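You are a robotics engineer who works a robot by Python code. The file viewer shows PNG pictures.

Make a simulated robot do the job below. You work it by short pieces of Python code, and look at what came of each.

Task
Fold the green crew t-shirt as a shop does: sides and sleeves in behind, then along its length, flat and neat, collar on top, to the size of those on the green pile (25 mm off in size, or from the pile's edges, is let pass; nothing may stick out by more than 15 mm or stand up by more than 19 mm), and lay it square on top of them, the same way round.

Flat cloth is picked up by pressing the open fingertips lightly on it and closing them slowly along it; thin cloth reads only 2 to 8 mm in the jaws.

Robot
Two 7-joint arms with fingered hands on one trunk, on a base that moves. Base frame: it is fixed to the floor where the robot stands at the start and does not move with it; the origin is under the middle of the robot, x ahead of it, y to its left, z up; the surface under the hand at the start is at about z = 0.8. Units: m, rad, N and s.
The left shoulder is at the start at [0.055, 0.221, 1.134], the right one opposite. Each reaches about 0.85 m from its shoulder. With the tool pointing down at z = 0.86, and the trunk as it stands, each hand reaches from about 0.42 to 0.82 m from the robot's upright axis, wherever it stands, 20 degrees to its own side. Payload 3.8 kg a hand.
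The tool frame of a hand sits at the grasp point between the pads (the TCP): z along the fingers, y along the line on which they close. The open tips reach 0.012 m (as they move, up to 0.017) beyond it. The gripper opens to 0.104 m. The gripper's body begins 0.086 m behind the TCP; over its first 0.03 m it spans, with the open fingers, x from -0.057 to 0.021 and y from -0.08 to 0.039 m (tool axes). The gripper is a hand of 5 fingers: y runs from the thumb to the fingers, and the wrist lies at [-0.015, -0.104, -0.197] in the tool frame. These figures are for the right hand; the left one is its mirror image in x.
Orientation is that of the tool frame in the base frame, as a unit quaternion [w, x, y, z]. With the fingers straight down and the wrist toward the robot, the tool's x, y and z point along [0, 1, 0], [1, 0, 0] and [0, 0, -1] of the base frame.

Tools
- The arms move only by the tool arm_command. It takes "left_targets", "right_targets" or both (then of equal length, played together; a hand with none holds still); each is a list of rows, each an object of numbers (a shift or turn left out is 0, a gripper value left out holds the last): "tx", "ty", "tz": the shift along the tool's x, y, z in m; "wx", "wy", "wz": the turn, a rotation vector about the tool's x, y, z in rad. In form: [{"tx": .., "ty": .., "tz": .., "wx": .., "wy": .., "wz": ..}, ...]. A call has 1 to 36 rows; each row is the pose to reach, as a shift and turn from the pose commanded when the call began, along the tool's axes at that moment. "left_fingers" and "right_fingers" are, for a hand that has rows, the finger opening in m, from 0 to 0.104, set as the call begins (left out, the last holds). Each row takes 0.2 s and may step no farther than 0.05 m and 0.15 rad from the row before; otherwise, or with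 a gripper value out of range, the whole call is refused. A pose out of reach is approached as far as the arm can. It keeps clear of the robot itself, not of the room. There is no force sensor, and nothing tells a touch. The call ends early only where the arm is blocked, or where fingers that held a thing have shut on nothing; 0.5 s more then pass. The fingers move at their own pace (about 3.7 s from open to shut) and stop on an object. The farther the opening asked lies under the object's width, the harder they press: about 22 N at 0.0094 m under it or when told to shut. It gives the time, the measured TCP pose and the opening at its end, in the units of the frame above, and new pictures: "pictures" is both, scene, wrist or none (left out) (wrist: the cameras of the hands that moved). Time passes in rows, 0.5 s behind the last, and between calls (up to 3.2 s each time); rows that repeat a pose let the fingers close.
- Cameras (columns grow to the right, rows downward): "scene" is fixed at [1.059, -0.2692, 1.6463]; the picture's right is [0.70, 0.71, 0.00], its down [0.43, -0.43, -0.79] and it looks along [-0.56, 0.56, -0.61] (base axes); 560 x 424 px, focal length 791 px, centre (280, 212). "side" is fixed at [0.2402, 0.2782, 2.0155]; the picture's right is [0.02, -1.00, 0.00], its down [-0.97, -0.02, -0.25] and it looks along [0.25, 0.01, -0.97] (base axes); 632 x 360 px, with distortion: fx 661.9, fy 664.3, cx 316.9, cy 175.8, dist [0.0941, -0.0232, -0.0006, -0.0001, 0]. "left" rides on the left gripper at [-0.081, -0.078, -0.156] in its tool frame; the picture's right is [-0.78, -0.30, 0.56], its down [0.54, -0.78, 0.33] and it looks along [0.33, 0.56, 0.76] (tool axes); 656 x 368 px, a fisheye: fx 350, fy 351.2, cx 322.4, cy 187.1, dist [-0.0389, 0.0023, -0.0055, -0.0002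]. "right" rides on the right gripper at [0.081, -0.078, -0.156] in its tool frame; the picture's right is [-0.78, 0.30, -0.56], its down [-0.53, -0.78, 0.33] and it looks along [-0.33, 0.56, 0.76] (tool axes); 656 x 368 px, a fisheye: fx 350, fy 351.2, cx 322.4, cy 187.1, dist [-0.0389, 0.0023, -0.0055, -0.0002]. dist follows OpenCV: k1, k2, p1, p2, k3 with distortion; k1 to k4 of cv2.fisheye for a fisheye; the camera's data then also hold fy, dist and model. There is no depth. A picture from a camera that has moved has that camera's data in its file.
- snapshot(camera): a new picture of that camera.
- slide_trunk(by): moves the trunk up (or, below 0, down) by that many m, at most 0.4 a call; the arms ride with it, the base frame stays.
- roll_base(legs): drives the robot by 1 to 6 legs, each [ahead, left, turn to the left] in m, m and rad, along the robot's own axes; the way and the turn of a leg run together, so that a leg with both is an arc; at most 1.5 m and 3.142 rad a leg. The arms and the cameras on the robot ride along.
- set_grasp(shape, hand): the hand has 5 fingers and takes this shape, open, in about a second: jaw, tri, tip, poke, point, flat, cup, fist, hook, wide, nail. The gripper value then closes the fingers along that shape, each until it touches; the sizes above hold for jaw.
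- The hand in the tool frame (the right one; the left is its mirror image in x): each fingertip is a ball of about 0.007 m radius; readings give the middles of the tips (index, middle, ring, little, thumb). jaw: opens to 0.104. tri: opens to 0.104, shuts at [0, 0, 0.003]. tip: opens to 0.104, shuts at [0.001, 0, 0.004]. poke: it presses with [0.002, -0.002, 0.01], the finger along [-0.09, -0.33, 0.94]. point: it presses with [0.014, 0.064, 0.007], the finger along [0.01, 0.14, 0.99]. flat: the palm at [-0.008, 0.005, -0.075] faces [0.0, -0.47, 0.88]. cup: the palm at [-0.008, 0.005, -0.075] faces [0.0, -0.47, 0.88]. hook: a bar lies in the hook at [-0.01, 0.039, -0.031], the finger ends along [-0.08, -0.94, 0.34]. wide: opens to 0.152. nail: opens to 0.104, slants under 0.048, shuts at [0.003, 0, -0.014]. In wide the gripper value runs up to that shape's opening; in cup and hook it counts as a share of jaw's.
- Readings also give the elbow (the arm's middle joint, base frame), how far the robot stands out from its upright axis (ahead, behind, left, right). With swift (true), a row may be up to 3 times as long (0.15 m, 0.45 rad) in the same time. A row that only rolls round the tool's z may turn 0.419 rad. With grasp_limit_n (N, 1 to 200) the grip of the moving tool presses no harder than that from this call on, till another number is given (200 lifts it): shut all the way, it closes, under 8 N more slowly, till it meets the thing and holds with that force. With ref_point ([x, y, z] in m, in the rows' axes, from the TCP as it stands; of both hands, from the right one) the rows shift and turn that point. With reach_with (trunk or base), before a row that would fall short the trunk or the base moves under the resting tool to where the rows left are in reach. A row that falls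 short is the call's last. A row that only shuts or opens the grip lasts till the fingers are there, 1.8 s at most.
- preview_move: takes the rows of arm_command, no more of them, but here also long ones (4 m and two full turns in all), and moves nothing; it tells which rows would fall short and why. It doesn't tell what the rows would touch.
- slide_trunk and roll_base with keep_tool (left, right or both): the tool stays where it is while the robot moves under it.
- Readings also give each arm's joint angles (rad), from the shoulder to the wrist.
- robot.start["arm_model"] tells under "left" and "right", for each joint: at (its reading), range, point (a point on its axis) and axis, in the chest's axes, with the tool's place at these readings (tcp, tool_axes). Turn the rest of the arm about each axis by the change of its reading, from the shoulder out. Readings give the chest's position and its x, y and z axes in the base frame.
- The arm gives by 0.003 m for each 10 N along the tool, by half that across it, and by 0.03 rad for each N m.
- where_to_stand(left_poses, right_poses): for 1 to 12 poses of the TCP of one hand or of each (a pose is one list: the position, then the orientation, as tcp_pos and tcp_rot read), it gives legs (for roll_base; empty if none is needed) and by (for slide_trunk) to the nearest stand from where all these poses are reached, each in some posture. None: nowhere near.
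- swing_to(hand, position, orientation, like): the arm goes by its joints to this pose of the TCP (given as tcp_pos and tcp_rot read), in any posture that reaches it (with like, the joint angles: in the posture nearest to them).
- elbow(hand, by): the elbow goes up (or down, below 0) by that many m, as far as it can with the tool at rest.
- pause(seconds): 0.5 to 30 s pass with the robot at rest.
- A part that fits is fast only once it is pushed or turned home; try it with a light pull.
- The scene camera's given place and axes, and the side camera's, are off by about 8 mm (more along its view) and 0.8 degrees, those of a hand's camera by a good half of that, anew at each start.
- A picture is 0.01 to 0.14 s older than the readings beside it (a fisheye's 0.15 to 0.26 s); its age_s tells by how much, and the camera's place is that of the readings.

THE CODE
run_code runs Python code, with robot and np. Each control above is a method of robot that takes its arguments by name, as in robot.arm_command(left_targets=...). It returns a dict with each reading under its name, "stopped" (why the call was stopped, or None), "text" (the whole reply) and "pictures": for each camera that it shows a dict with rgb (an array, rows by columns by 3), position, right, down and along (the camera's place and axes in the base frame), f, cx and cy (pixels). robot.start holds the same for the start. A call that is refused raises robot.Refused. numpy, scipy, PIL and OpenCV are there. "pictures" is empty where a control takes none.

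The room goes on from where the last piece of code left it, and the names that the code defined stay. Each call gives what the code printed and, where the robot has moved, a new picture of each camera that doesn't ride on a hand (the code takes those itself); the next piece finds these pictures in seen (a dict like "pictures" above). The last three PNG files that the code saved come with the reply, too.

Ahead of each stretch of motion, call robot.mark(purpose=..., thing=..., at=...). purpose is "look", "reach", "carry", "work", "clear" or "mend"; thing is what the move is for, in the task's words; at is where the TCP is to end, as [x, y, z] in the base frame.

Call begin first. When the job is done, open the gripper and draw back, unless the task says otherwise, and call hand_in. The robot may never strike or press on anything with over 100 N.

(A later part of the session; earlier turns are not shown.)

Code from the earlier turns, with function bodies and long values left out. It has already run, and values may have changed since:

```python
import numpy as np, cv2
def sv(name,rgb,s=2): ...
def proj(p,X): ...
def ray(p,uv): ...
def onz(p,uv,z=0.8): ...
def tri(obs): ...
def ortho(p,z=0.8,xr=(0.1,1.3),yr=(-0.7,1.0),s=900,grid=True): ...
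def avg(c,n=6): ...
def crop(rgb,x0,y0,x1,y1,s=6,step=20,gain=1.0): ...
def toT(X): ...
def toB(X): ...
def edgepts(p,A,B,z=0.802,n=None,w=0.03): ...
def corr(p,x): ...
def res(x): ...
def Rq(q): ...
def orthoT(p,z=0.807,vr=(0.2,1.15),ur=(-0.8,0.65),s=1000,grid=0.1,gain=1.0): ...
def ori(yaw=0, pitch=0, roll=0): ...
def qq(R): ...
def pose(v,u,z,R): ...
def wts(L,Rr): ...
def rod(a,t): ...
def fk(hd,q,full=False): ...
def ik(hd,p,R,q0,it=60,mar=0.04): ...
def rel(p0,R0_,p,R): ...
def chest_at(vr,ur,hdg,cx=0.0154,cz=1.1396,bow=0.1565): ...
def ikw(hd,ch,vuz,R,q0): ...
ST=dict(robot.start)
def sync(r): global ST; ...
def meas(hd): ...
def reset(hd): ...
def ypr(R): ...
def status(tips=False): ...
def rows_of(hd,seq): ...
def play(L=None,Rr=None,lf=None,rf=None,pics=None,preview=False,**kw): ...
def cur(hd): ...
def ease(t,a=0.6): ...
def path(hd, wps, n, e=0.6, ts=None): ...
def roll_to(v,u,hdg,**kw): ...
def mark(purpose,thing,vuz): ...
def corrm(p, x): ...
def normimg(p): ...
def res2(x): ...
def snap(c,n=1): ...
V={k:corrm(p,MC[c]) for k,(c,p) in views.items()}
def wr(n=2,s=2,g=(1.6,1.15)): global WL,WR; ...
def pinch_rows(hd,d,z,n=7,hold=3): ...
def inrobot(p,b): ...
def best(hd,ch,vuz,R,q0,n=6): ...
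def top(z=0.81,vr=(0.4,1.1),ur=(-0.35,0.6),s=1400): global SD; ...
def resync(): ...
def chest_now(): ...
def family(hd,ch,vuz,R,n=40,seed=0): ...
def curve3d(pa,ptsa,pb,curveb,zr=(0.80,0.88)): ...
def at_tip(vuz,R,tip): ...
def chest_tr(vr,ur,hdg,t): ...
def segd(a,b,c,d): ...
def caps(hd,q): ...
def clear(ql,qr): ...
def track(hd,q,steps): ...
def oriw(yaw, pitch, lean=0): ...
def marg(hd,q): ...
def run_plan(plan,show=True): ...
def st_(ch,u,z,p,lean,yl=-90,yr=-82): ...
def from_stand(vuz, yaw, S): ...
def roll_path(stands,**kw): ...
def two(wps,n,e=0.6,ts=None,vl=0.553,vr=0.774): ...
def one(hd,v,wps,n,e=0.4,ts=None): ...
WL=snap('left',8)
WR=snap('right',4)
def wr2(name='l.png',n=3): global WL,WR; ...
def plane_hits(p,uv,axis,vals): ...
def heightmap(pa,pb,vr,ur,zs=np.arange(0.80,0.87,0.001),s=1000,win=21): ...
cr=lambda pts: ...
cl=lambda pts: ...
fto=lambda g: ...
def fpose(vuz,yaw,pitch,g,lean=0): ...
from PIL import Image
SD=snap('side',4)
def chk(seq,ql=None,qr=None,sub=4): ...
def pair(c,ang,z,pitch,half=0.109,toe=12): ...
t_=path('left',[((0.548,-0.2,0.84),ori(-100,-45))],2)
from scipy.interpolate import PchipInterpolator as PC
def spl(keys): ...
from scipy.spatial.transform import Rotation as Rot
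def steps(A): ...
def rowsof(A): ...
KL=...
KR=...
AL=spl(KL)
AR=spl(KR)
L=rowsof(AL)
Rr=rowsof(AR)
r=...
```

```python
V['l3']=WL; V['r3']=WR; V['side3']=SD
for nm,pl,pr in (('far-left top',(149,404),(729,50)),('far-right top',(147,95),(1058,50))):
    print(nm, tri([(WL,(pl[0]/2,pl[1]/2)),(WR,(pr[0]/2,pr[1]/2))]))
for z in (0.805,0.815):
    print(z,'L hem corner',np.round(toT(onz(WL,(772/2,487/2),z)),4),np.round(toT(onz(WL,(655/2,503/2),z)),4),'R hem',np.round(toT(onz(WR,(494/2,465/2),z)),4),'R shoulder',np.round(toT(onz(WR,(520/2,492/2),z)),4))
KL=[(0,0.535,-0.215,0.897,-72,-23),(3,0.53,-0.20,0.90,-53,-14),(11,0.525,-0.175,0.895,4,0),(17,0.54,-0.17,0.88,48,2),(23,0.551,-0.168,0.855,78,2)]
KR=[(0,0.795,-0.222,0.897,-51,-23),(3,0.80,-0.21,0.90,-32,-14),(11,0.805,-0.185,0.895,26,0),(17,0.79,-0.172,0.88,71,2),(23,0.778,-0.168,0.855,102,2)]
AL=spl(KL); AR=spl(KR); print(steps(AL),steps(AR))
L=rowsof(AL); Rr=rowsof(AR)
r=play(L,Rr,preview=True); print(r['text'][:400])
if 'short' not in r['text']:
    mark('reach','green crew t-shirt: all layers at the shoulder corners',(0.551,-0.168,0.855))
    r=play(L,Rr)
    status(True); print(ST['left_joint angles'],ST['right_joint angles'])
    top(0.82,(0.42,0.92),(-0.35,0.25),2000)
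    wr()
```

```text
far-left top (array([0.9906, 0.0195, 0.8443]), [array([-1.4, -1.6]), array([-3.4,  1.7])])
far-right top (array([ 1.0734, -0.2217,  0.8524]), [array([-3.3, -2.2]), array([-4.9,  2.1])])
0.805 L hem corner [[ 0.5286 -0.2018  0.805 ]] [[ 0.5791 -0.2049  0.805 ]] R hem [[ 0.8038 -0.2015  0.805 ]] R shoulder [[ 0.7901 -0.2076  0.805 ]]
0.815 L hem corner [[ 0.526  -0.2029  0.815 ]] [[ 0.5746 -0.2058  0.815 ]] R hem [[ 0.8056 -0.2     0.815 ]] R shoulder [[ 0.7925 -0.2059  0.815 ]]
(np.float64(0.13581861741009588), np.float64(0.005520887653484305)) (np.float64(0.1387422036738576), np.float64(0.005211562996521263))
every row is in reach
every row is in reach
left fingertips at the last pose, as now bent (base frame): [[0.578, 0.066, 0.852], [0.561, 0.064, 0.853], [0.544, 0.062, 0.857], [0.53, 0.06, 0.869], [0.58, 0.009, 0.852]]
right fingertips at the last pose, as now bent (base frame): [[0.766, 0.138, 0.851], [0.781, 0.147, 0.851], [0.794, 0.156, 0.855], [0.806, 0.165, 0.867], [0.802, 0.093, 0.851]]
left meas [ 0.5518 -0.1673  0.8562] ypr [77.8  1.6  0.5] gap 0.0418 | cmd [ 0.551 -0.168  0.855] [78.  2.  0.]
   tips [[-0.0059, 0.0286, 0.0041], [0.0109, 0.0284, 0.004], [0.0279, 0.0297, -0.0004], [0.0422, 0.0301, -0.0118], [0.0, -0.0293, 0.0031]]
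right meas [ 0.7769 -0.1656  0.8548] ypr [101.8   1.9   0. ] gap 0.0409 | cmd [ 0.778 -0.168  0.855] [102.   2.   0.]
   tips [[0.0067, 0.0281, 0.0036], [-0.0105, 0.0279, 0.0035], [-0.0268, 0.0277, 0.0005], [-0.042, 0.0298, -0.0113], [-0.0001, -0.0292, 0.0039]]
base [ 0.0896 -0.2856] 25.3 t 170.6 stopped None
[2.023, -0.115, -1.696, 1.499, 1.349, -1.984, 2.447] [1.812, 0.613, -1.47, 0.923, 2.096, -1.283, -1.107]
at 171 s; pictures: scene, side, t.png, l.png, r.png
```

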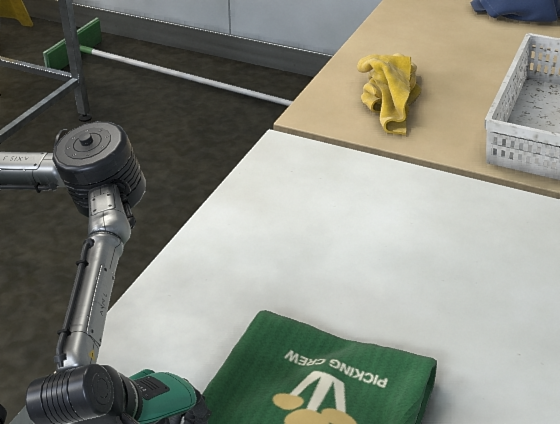

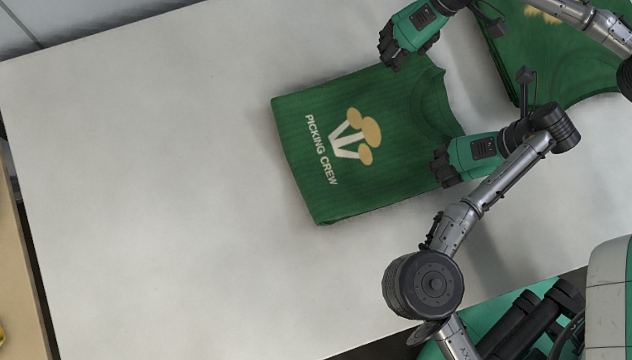

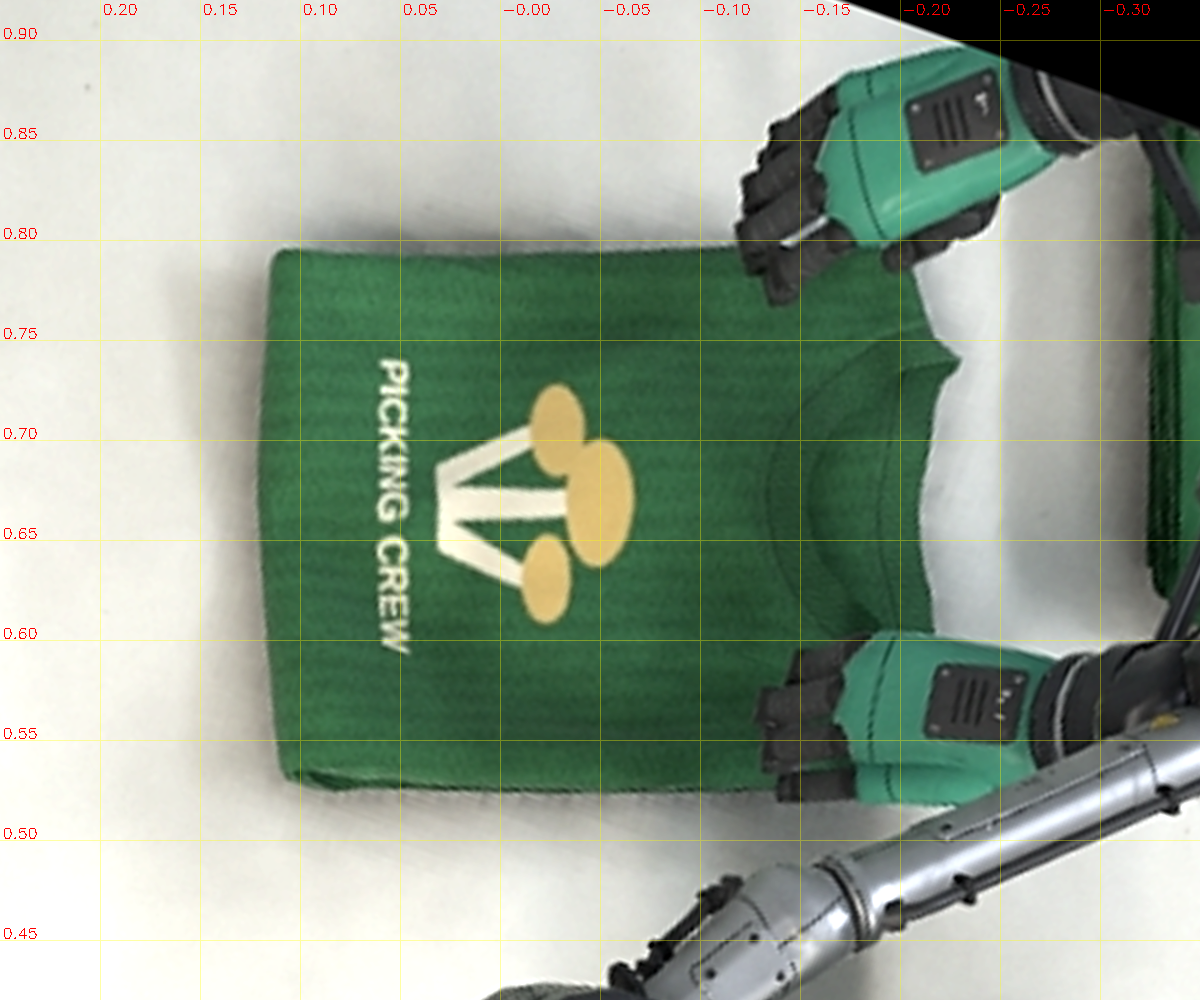

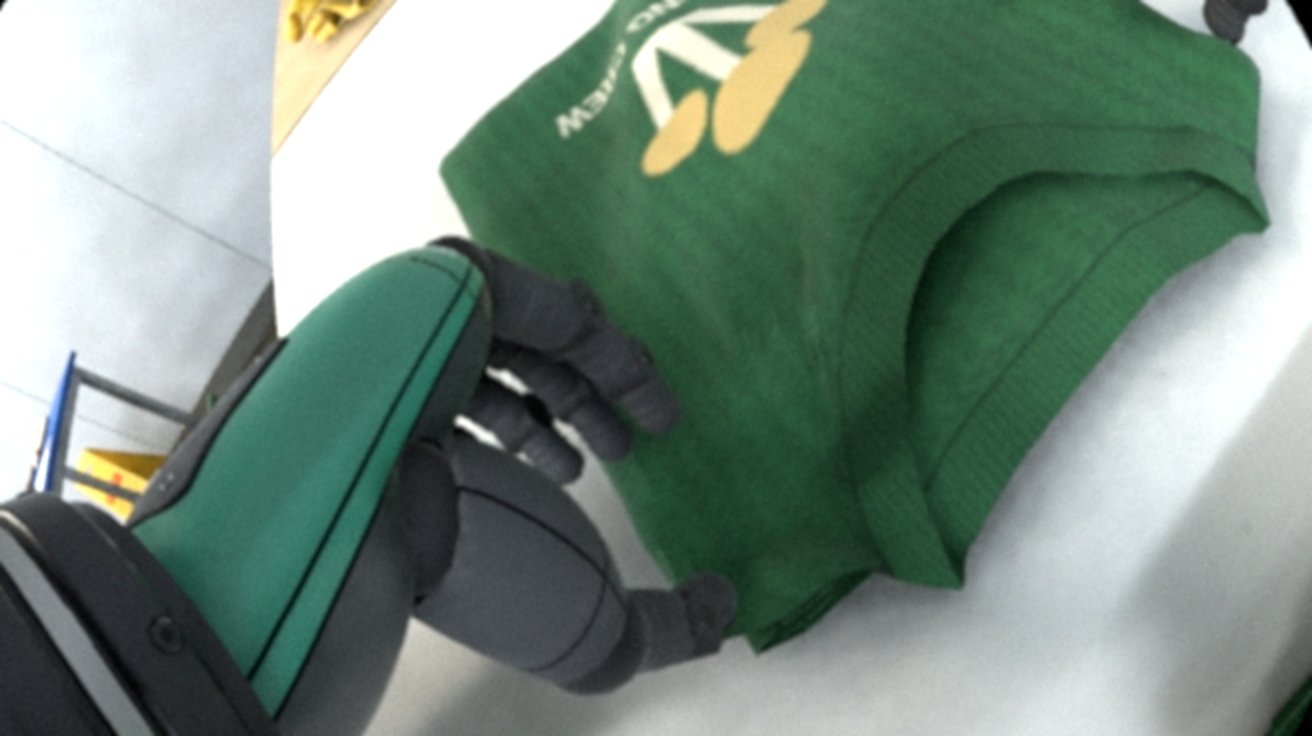

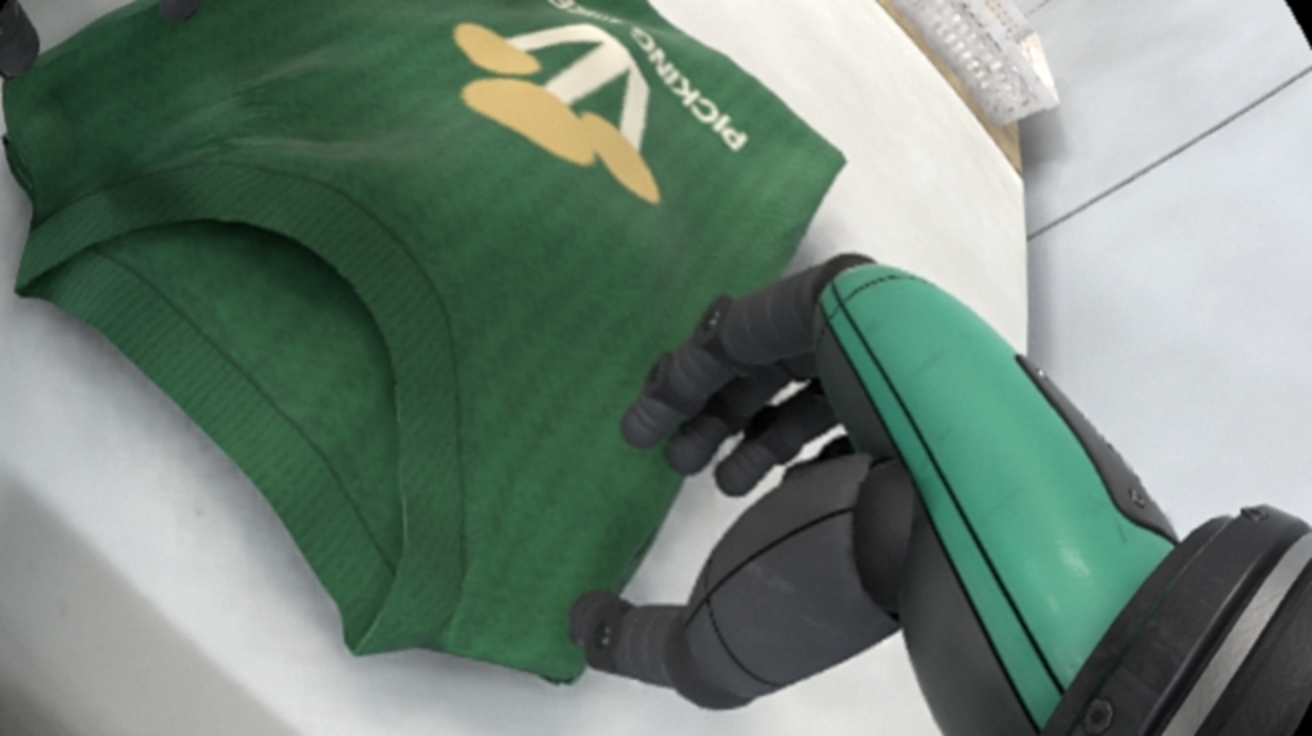

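```python
V['l4']=WL; V['r4']=WR
for z in (0.803,0.81,0.818):
    print(z,'L hem corner',np.round(toT(onz(WL,(757/2,653/2),z)),4),'hem',np.round(toT(onz(WL,(800/2,633/2),z)),4),np.round(toT(onz(WL,(868/2,575/2),z)),4),'shoulder',np.round(toT(onz(WL,(750/2,635/2),z)),4))
    print(z,'R hem corner',np.round(toT(onz(WR,(568/2,685/2),z)),4),'shoulder',np.round(toT(onz(WR,(585/2,672/2),z)),4),np.round(toT(onz(WR,(440/2,648/2),z)),4))
for nm,pl,pr in (('near collar tip',(962,587),(16,292)),('far collar tip',(1268,224),(356,655)),('near hem corner',(757,653),(4,137))):
    X,e=tri([(WL,(pl[0]/2,pl[1]/2)),(WR,(pr[0]/2,pr[1]/2))]); print(nm,np.round(toT(X),4),e)
hm=heightmap(WL,WR,(0.52,0.81),(-0.24,0.12))
Z=hm[0]; print(np.round((Z[::15,::15]-0.8)*1000).astype(int))
print(pinch_rows('left',[0.004,0.02],0.811))
```

```text
0.803 L hem corner [[ 0.5322 -0.2014  0.803 ]] hem [[ 0.5479 -0.2049  0.803 ]] [[ 0.5761 -0.204   0.803 ]] shoulder [[ 0.5334 -0.1949  0.803 ]]
0.803 R hem corner [[ 0.8086 -0.2011  0.803 ]] shoulder [[ 0.8116 -0.1939  0.803 ]] [[ 0.7664 -0.2167  0.803 ]]
0.81 L hem corner [[ 0.535  -0.2034  0.81  ]] hem [[ 0.5502 -0.2067  0.81  ]] [[ 0.5774 -0.206   0.81  ]] shoulder [[ 0.5362 -0.1971  0.81  ]]
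0.81 R hem corner [[ 0.8054 -0.2032  0.81  ]] shoulder [[ 0.8082 -0.1961  0.81  ]] [[ 0.7646 -0.2182  0.81  ]]
0.818 L hem corner [[ 0.5381 -0.2057  0.818 ]] hem [[ 0.5527 -0.2089  0.818 ]] [[ 0.5788 -0.2082  0.818 ]] shoulder [[ 0.5393 -0.1997  0.818 ]]
0.818 R hem corner [[ 0.8017 -0.2055  0.818 ]] shoulder [[ 0.8044 -0.1987  0.818 ]] [[ 0.7625 -0.2199  0.818 ]]
near collar tip [ 0.5977 -0.2328  0.8139] [array([5.3, 5.6]), array([ 4.4, -5.7])]
far collar tip [ 0.7445 -0.2312  0.8158] [array([5.9, 5. ]), array([ 4.5, -7.6])]
near hem corner [ 0.5345 -0.2068  0.8068] [array([4.4, 4.7]), array([ 3.7, -4.5])]
[[ 0  0  0  0  0  0  0  0  0  0  0 16 23  0  8 12 54  8 11 14  7  9  0  0]
 [ 0  0  0  0  0  0  0  2  8 14 14 15 23  0  0  8 16  9 11 14 20 68 47  0]
 [ 0  0  0  0  0  2  6  7  0  5 15 30 45 10 17  8 21 23 20 21 24  0 31  0]
 [ 0  0  0  3 10 15  0  0  6 13 24 12  6 13 17 22  0 21 47 20 64 26  0  0]
 [ 0  0  0  0  0  0  0  1  9  0  3 12 18  0  0 18 19 21 22 22 65 30  0 32]
 [ 0 10  0  3  1 11  9 15 17 18 40  6  5  1  0 23 21 40 41 41 31 35 30  0]
 [ 0  8 16  1 10 19 26 28 33 40 43 11  7  6 28 26 25 42 58 34 33 37 68 50]
 [ 0  5 16 25  8 19  0  3 41 41 42 15  7 35 35 51 45 62 59 40 35 69 59 63]
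 [ 7 21 27 30  0 41 50  4 38 39  0  7 10 12 35 39 32 68 66 60 41 55 69 69]
 [17 23 52 57  6 66 42 31 30 31 63 67 69 65  9 36 57 45 59 68 34 55 68  3]
 [40 34 20 54 59 53 58 29 31 32 61 65 68 69 12  0 31 35 45 15 16 53 65  0]
 [ 1  1  0  3 11 17 20 20 50  7 11 61 65 67 69 19 68 69  0  7 69 37 43  0]
 [11 16  0 25 35 15 18 16 49 50 52 54 23 35 37  4  0  0  0  4  7  1 57 57]
 [ 0  4 12 20 30 10 13 13 45 49 52 56 18 17 18  0  3 12  4  3  7 11 50 67]
 [ 0  4 13  0  4 10 16  0  7 15 39 42 17 17 16 17 57 64 69 39  8 10 10 30]
 [ 0  5 16  0  8  0  4 17  2  6  4  0 12 13 14 16 59 64 16 20  7 10 18 27]
 [ 0  6  0  0 16  0  0  3 16  0  4 50 15 16  0 15  0 15 18 44 45 54 45 39]
 [ 0  0  0  0  0  0 19  0  0  6 20 31  7 19 28 13 23  1 26 29 27 46 36  0]
 [ 0  0  0  0  0  1  6  0 16  0  0  9 22 38  7 17 26  1 22 30 30 34 20 21]
 [ 0  0  0  0  0  0  0  1  0  0  0  7 33  0  9 16  6 14 17 28 16 42  3 69]]
[(array([ 0.5516, -0.1651,  0.833 ]), Rotation.from_matrix(array([[-0.9888, -0.1494, -0.0052],
                            [-0.1495,  0.9882,  0.0345],
                            [ 0.    ,  0.0349, -0.9994]]))), (array([ 0.5521, -0.1623,  0.811 ]), Rotation.from_matrix(array([[-0.9888, -0.1494, -0.0052],
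                            [-0.1495,  0.9882,  0.0345],
                            [ 0.    ,  0.0349, -0.9994]]))), (array([ 0.5527, -0.1594,  0.811 ]), Rotation.from_matrix(array([[-0.9888, -0.1494, -0.0052],
                            [-0.1495,  0.9882,  0.0345],
                            [ 0.    ,  0.0349, -0.9994]]))), (array([ 0.5533, -0.1566,  0.811 ]), Rotation.from_matrix(array([[-0.9888, -0.1494, -0.0052],
                            [-0.1495,  0.9882,  0.0345],
                            [ 0.    ,  0.0349, -0.9994]]))), (array([ 0.5539, -0.1537,  0.811 ]), Rotation.from_matrix(array([[-0.9888, -0.1494, -0.0052],
                            [-0.1495,  0.9882,  0.0345],
                            [ 0.    ,  0.0349, -0.9994]]))), (array([ 0.5544, -0.1509,  0.811 ]), Rotation.from_matrix(array([[-0.9888, -0.1494, -0.0052],
                            [-0.1495,  0.9882,  0.0345],
                            [ 0.    ,  0.0349, -0.9994]]))), (array([ 0.555, -0.148,  0.811]), Rotation.from_matrix(array([[-0.9888, -0.1494, -0.0052],
                            [-0.1495,  0.9882,  0.0345],
                            [ 0.    ,  0.0349, -0.9994]]))), (array([ 0.555, -0.148,  0.811]), Rotation.from_matrix(array([[-0.9888, -0.1494, -0.0052],
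                            [-0.1495,  0.9882,  0.0345],
                            [ 0.    ,  0.0349, -0.9994]]))), (array([ 0.555, -0.148,  0.811]), Rotation.from_matrix(array([[-0.9888, -0.1494, -0.0052],
                            [-0.1495,  0.9882,  0.0345],
                            [ 0.    ,  0.0349, -0.9994]]))), (array([ 0.555, -0.148,  0.811]), Rotation.from_matrix(array([[-0.9888, -0.1494, -0.0052],
                            [-0.1495,  0.9882,  0.0345],
                            [ 0.    ,  0.0349, -0.9994]])))]
at 171 s; pictures: none, as the robot has not moved
```

```python
L=path('left',[((0.558,-0.171,0.835),ori(78,2)),((0.558,-0.171,0.8125),ori(78,2))],5)
Rr=path('right',[((0.779,-0.173,0.835),ori(102,2)),((0.779,-0.173,0.8125),ori(102,2))],5)
r=play(L,Rr,preview=True); print(r['text'][:60])
if 'short' not in r['text']:
    mark('reach','green crew t-shirt: all layers at the shoulder corners',(0.558,-0.171,0.8125))
    r=play(L,Rr)
    status(True)
    wr()
```

```text
every row is in reach
every row is in reach
left fingertips at the last pose, as n
left meas [ 0.5577 -0.171   0.8159] ypr [77.5  1.7  0.3] gap 0.0422 | cmd [ 0.558  -0.171   0.8125] [78.  2.  0.]
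   tips [[-0.0059, 0.0286, 0.0041], [0.0102, 0.0275, 0.004], [0.0279, 0.0297, -0.0004], [0.0422, 0.0301, -0.0118], [0.0, -0.0293, 0.0031]]
right meas [ 0.7781 -0.1715  0.8174] ypr [101.6   2.1  -0.2] gap 0.0415 | cmd [ 0.779  -0.173   0.8125] [102.   2.   0.]
   tips [[0.0067, 0.0281, 0.0036], [-0.0117, 0.028, 0.0033], [-0.0268, 0.0277, 0.0005], [-0.042, 0.0298, -0.0113], [-0.0001, -0.0292, 0.0039]]
base [ 0.0896 -0.2856] 25.3 t 172.1 stopped None
at 172 s; pictures: scene, side, l.png, r.png
```

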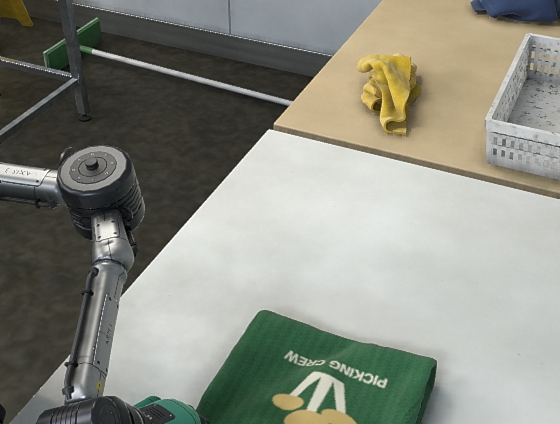

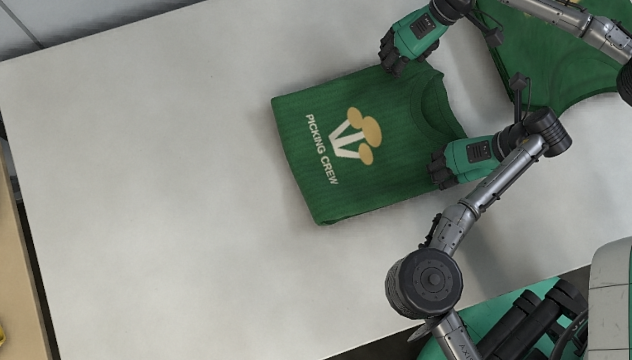

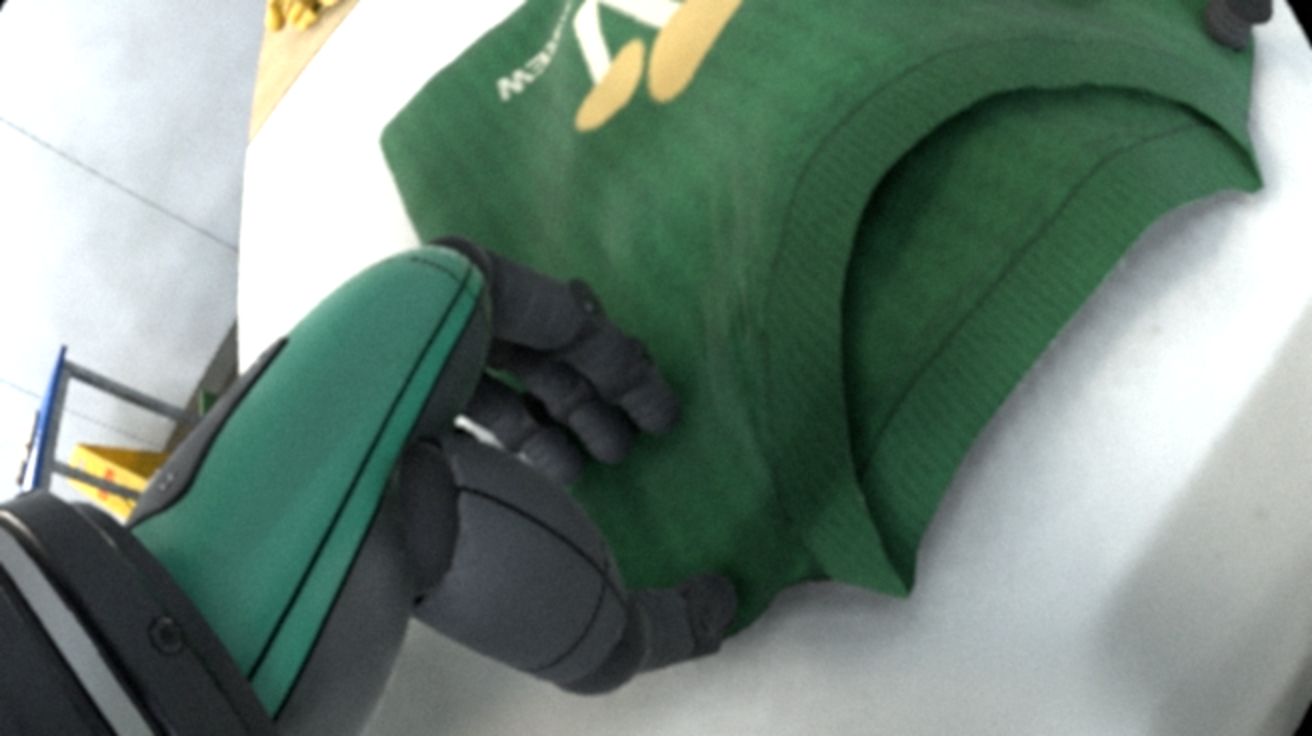

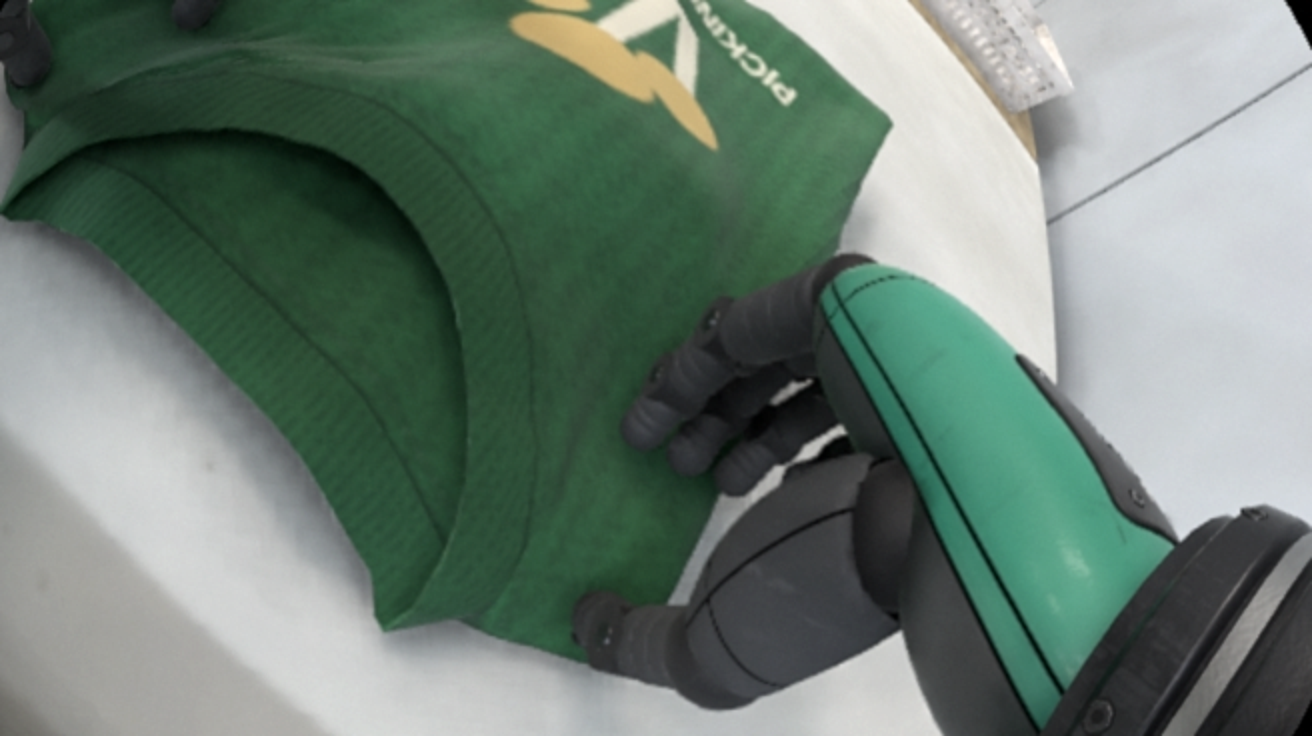

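```python
L=pinch_rows('left',[0.004,0.020],0.812,n=7,hold=2); Rr=pinch_rows('right',[-0.004,0.020],0.813,n=7,hold=2)
mark('work','green crew t-shirt: pinch all layers',(0.562,-0.151,0.812))
r=play(L,Rr,lf=0.0,rf=0.0); status(True)
wr2('a.png')
KL=[(0,0.562,-0.151,0.812,78,2),(3,0.562,-0.149,0.828,78,2),(7,0.561,-0.138,0.875,78,2)]
KR=[(0,0.775,-0.153,0.813,102,2),(3,0.775,-0.151,0.829,102,2),(7,0.776,-0.140,0.875,102,2)]
L=rowsof(spl(KL)); Rr=rowsof(spl(KR))
r=play(L,Rr,preview=True); print(r['text'][:300])
if 'short' not in r['text']:
    mark('carry','folded green crew t-shirt',(0.561,-0.138,0.875))
    r=play(L,Rr); status(True); print(ST['left_joint angles'],ST['right_joint angles'])
wr()
```

```text
left meas [ 0.5616 -0.1515  0.8166] ypr [77.7  1.7  0.2] gap 0.0006 | cmd [ 0.562 -0.151  0.812] [78.  2.  0.]
   tips [[-0.0073, 0.0047, 0.0041], [0.0099, 0.0038, 0.0033], [0.0283, 0.0003, -0.0005], [0.0416, 0.0026, -0.0122], [-0.0018, -0.0123, 0.003]]
right meas [ 0.7741 -0.1522  0.8179] ypr [101.6   1.7  -0.3] gap 0.0028 | cmd [ 0.775 -0.153  0.813] [102.   2.   0.]
   tips [[0.0053, -0.0041, 0.0023], [-0.0107, 0.0009, 0.003], [-0.0272, 0.0001, 0.0002], [-0.043, 0.0014, -0.0122], [0.001, -0.0211, 0.0035]]
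base [ 0.0896 -0.2856] 25.3 t 174.5 stopped None
every row is in reach
every row is in reach
left fingertips at the last pose, as now bent (base frame): [[0.581, 0.074, 0.871], [0.564, 0.07, 0.873], [0.547, 0.065, 0.876], [0.533, 0.064, 0.888], [0.578, 0.056, 0.872]]
right fingertips at the last pose, as now bent (base frame): [[0.771, 0.138, 0.872], [0.786, 0.148, 0.8
left meas [ 0.5624 -0.1374  0.8757] ypr [77.8  1.6  0.3] gap 0.0000 | cmd [ 0.561 -0.138  0.875] [78.  2.  0.]
   tips [[-0.0067, 0.0044, 0.0043], [0.012, 0.0033, 0.0029], [0.0283, 0.0003, -0.0005], [0.0416, 0.0026, -0.0122], [-0.0004, -0.0129, 0.003]]
right meas [ 0.7754 -0.138   0.8748] ypr [101.7   1.8   0.1] gap 0.0000 | cmd [ 0.776 -0.14   0.875] [102.   2.   0.]
   tips [[0.0063, -0.0022, 0.0023], [-0.0101, -0.0021, 0.0029], [-0.0272, 0.0001, 0.0002], [-0.043, 0.0014, -0.0122], [0.0014, -0.0141, 0.0017]]
base [ 0.0896 -0.2856] 25.3 t 177.2 stopped None
[2.018, -0.035, -1.651, 1.511, 1.302, -2.009, 2.365] [1.841, 0.524, -1.457, 0.845, 2.082, -1.306, -1.077]
at 177 s; pictures: scene, side, a.png, l.png, r.png
```

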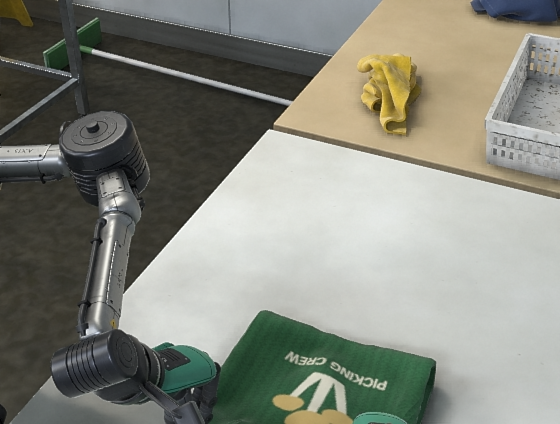

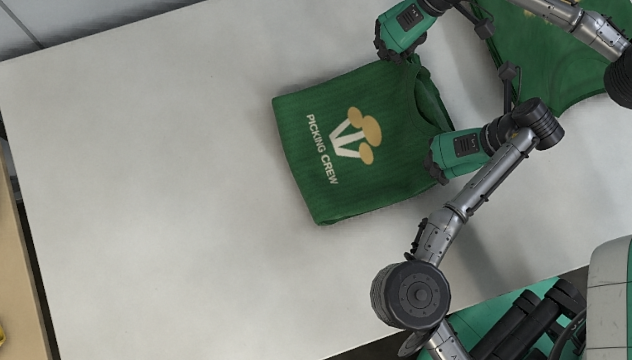

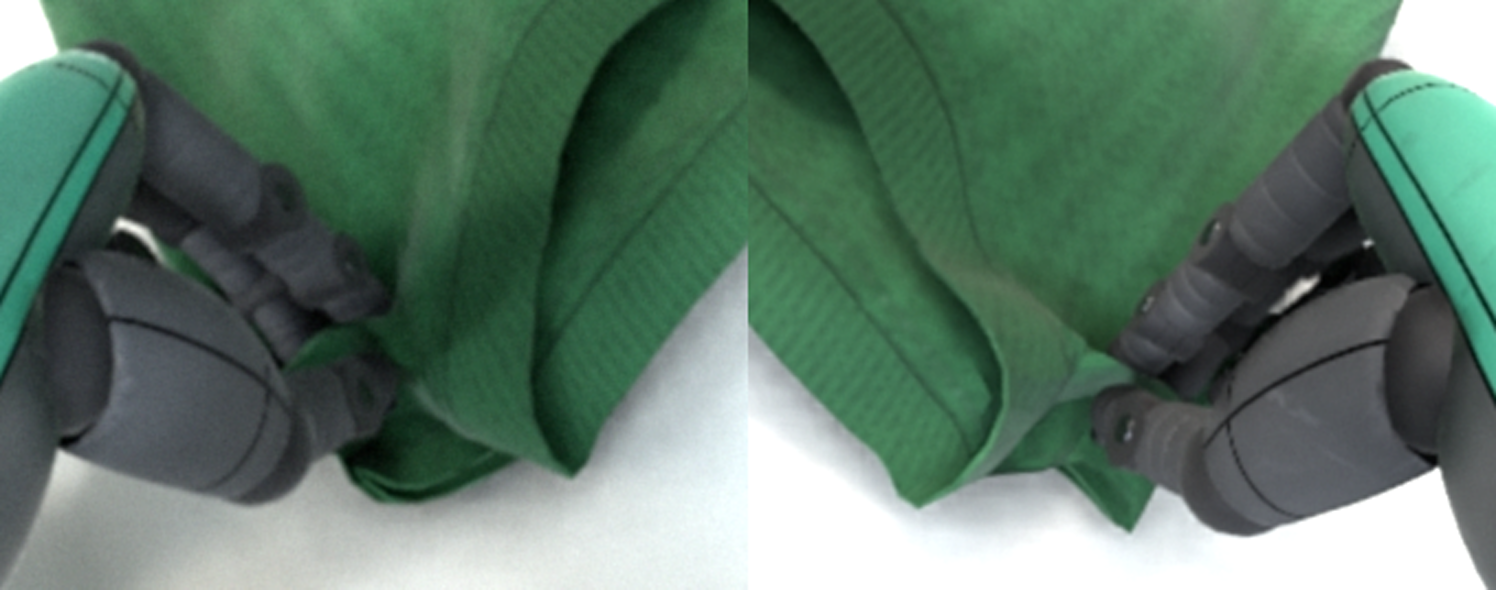

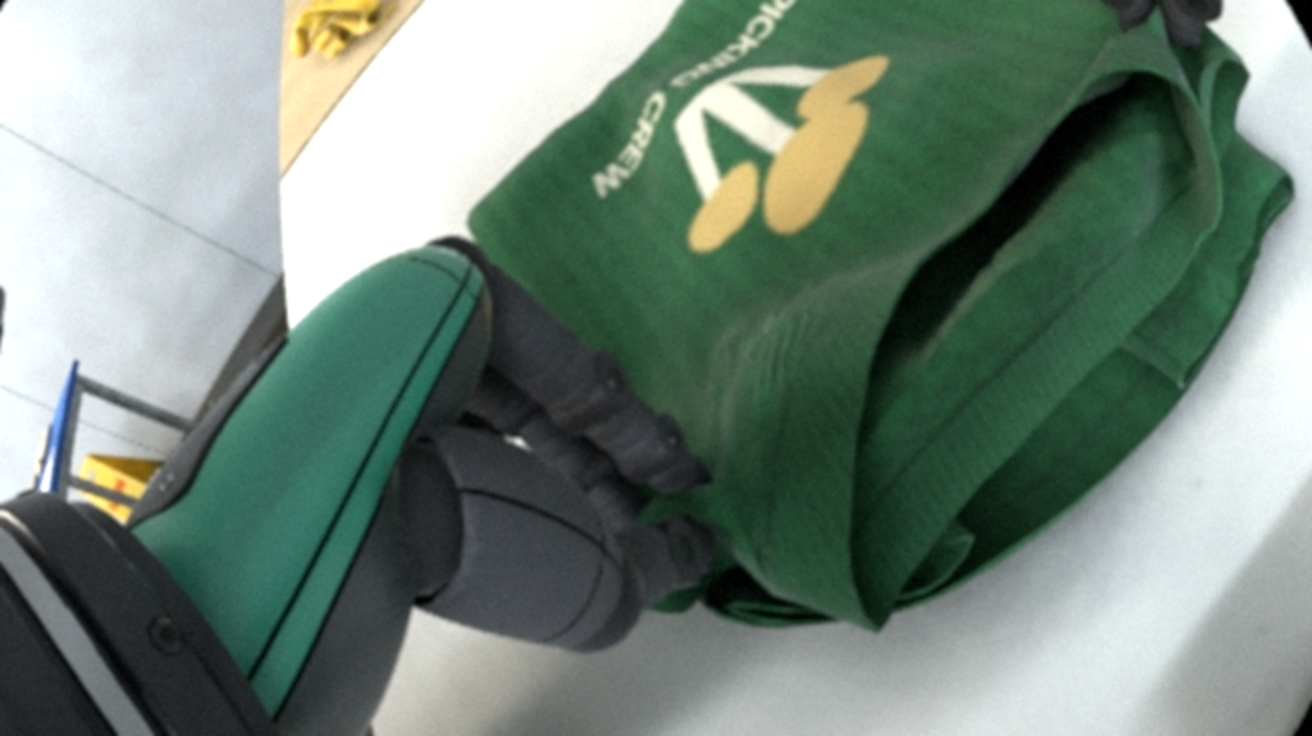

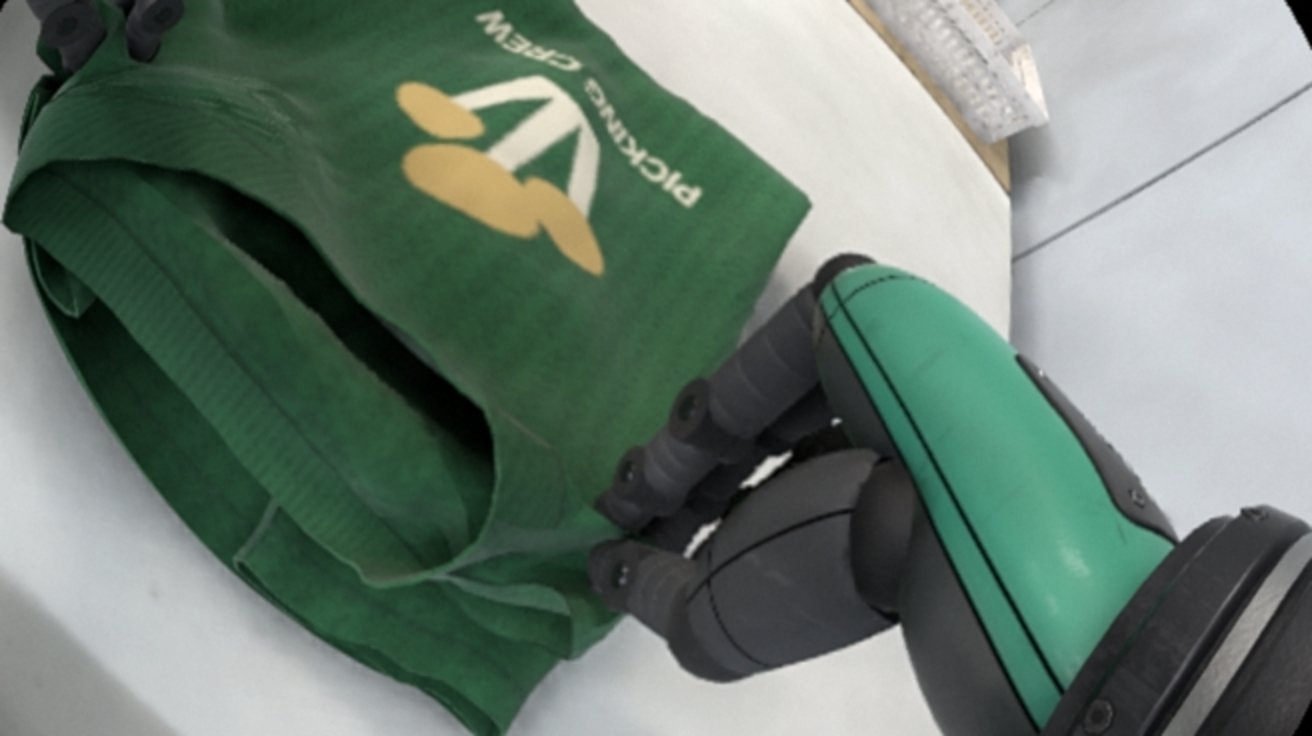

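```python
WL=snap('left',4); WR=snap('right',4); SD=snap('side',4)
def sv(im,n): (Image.fromarray(im) if isinstance(im,np.ndarray) else im).save(n)
def arr(im): return im if isinstance(im,np.ndarray) else np.array(im)
a=arr(crop(WL['rgb'],290,210,520,340,6,20,2.2)); sv(a,'a.png')
b1=arr(crop(WR['rgb'],0,0,90,180,5,20,2.2)); b2=arr(crop(WR['rgb'],100,188,340,368,5,20,1.7))
sv(np.hstack([b1,b2]),'b.png')
sv(crop(WL['rgb'],520,0,656,210,5,20,1.8),'c.png')
for nm,pl,pr in (('far flap inner corner',(1183,386),(236,563)),('near flap inner corner',(973,538),(78,316)),('far hem corner',(1293,185),(503,742)),('near collar tip',(877,630),(4,222))):
    X,e=tri([(WL,(pl[0]/2,pl[1]/2)),(WR,(pr[0]/2,pr[1]/2))]); print(nm,np.round(toT(X),4),e)
```

```text
far flap inner corner [ 0.7014 -0.2044  0.8082] [array([3.9, 3.8]), array([ 3.3, -4.7])]
near flap inner corner [ 0.6187 -0.1937  0.8351] [array([4.2, 4.5]), array([ 3.7, -4.6])]
far hem corner [ 0.8132 -0.1926  0.786 ] [array([3.5, 3.1]), array([ 2.6, -4.5])]
near collar tip [ 0.5863 -0.1997  0.854 ] [array([4.5, 5.1]), array([ 4. , -4.7])]
at 181 s; pictures: a.png, b.png, c.png
```

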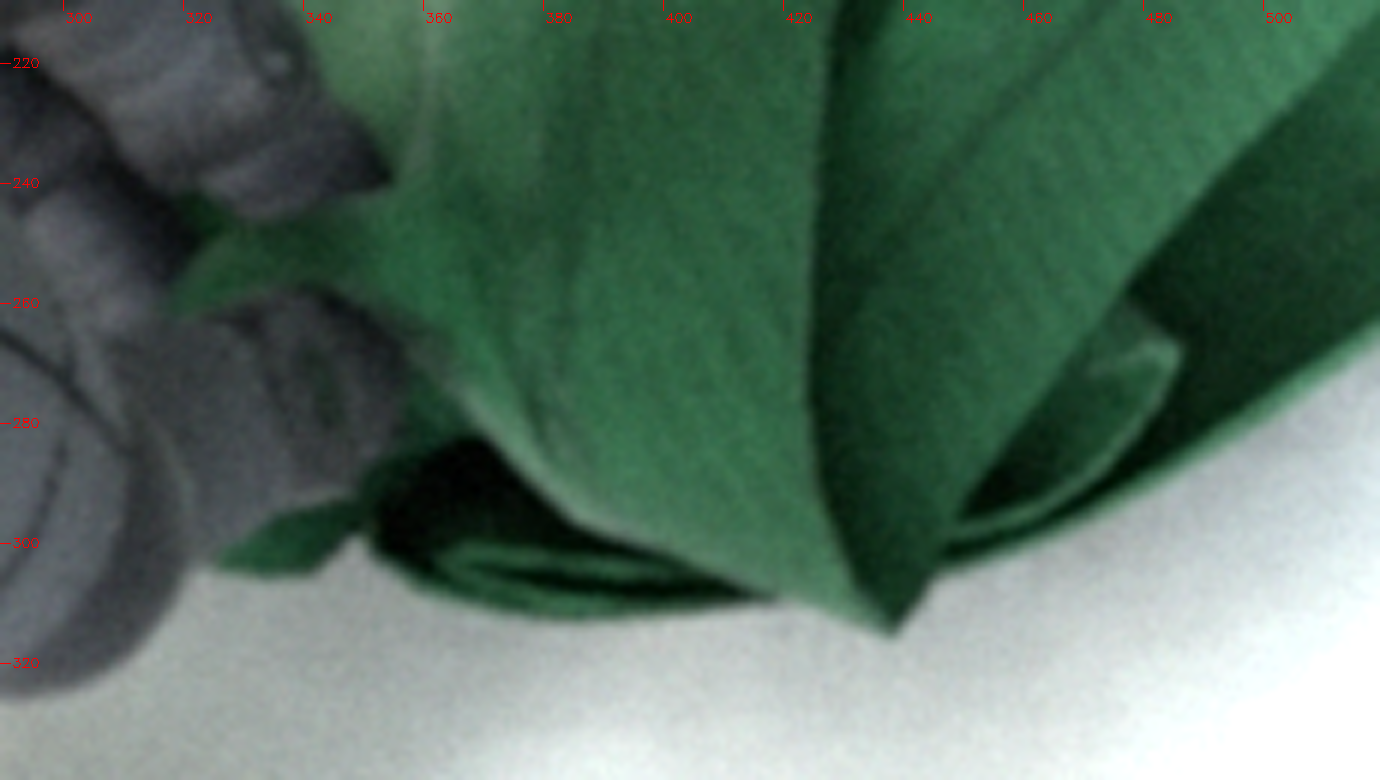

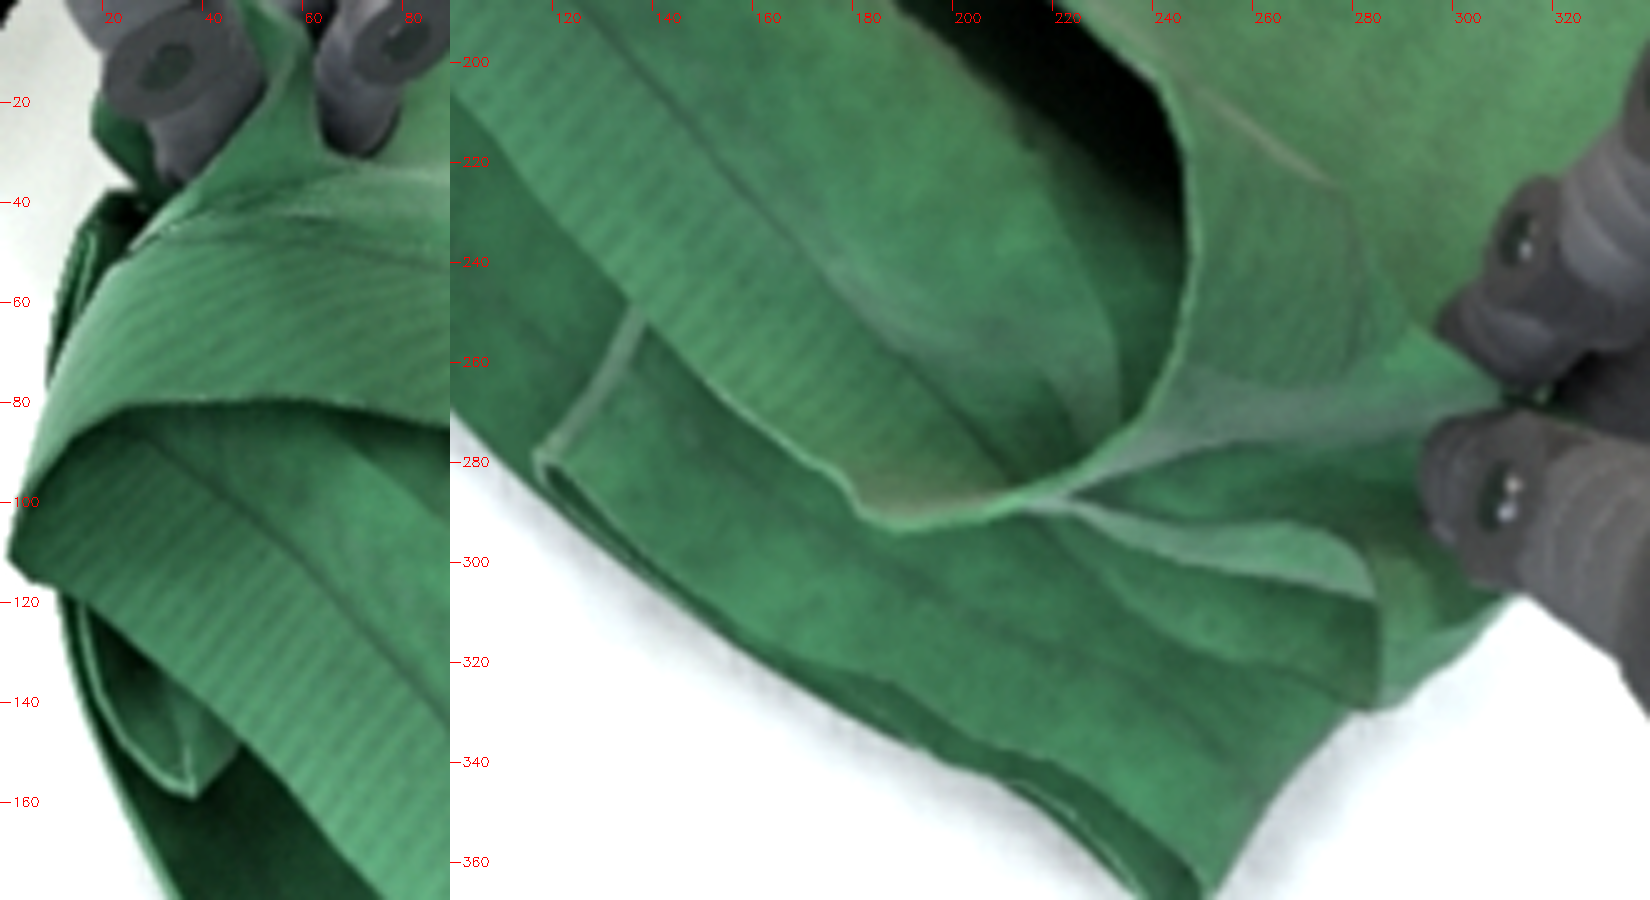

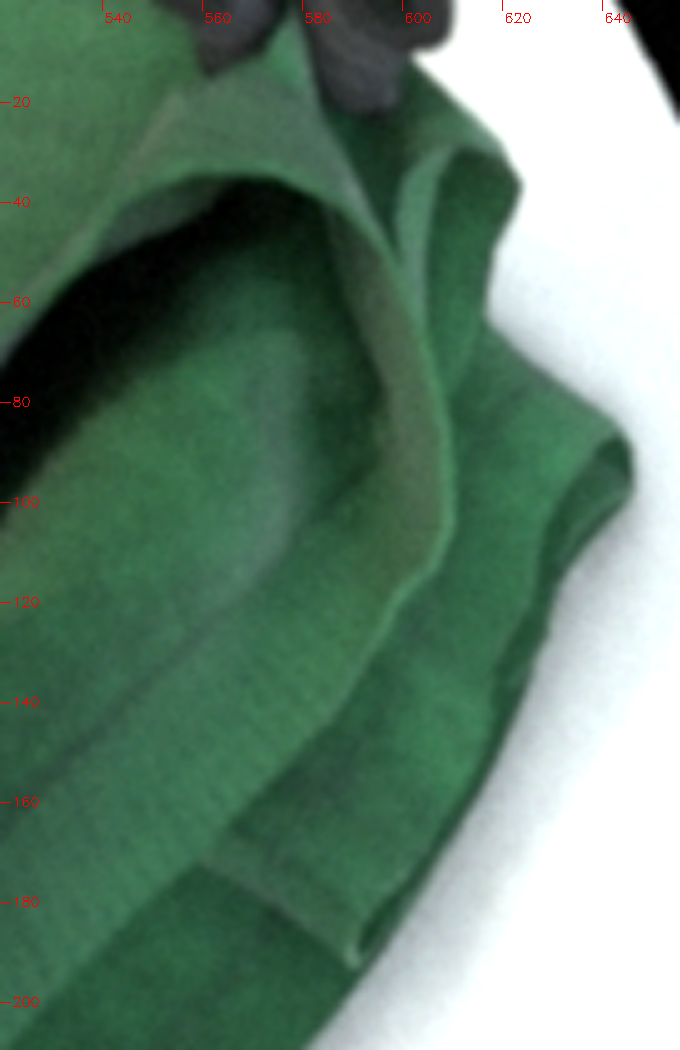

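```python
def tcp_from(tip,yaw,pitch,off):
    # TCP (v,u,z) so that the tool point off lies at tip (table frame)
    d=ori(yaw,pitch).apply(off); return np.array(tip)-toT(d)
print(toT(ori(102,2).apply([0,1,0])))
F=np.array([0.775,-0.153,0.813])+toT(ori(102,2).apply([0,0.007,0.004])); print('fingers',F)
mark('mend','green crew t-shirt: regrip the far corner with the hem',(0.781,-0.181,0.812))
L=rowsof(spl([(0,0.561,-0.138,0.875,78,2),(5,0.562,-0.149,0.832,78,2)]))
Rr=rowsof(spl([(0,0.776,-0.140,0.875,102,2),(5,0.775,-0.153,0.823,102,0)]))
r=play(L,Rr,preview=True); print(r['text'][:60])
if 'short' not in r['text']:
    r=play(L,Rr); status()
    rows=[]
    G=0.054
    for k in range(1,12):
        g=min(G,0.028*0.2*k); p=np.interp(k,[0,3,8,11],[0,-3,-3,0])
        c=tcp_from((F[0],F[1],0.8185),102,p,[0,0.007+g/2,0.004]); rows.append((c,ori(102,p)))
    print(np.round([x[0] for x in rows],4))
    r=play(None,rows,rf=G); status(True); wr()
```

```text
[-0.2078  0.9776  0.0349]
fingers [ 0.7735 -0.146   0.8092]
every row is in reach
every row is in reach
left fingertips at the last pose, as n
left meas [ 0.5622 -0.1489  0.8324] ypr [77.7  1.6  0.5] gap 0.0000 | cmd [ 0.562 -0.149  0.832] [78.  2.  0.]
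right meas [ 0.7741 -0.1517  0.8227] ypr [101.8  -0.6   0.2] gap 0.0000 | cmd [ 0.775 -0.153  0.823] [102.  -0.   0.]
base [ 0.0896 -0.2856] 25.3 t 182.6 stopped None
[[ 0.7755 -0.1555  0.8227]
 [ 0.7761 -0.1582  0.8229]
 [ 0.7767 -0.1609  0.8233]
 [ 0.7773 -0.1636  0.8234]
 [ 0.7778 -0.1663  0.8236]
 [ 0.7784 -0.1691  0.8237]
 [ 0.779  -0.1718  0.8239]
 [ 0.7796 -0.1745  0.824 ]
 [ 0.7802 -0.1774  0.8236]
 [ 0.7806 -0.1792  0.8231]
 [ 0.7806 -0.1793  0.8225]]
left meas [ 0.5623 -0.1486  0.8327] ypr [77.7  1.6  0.3] gap 0.0000 | cmd [ 0.562 -0.149  0.832] [78.  2.  0.]
   tips [[-0.0067, 0.0044, 0.0043], [0.012, 0.0033, 0.0029], [0.0283, 0.0003, -0.0005], [0.0416, 0.0026, -0.0122], [-0.0004, -0.0129, 0.003]]
right meas [ 0.7802 -0.1777  0.823 ] ypr [101.8  -0.4  -0. ] gap 0.0409 | cmd [ 0.7806 -0.1793  0.8225] [102.  -0.   0.]
   tips [[0.0062, 0.0278, 0.0048], [-0.0111, 0.0321, 0.0048], [-0.0276, 0.0237, 0.0016], [-0.0419, 0.0271, -0.0116], [0.0001, -0.0231, 0.0018]]
base [ 0.0896 -0.2856] 25.3 t 185.3 stopped None
Traceback (most recent call last):
  File "code84", line 18, in <module>
    r=play(None,rows,rf=G); status(True); wr()
                                          ~~^^
  File "code14", line 9, in wr
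    sv('l.png',np.clip(WL['rgb']*g[0],0,255).astype(np.uint8),s); sv('r.png',np.clip(WR['rgb']*g[1],0,255).astype(np.uint8),s)
    ~~^^^^^^^^^^^^^^^^^^^^^^^^^^^^^^^^^^^^^^^^^^^^^^^^^^^^^^^^^^
TypeError: sv() takes 2 positional arguments but 3 were given
at 185 s; pictures: scene, side
```

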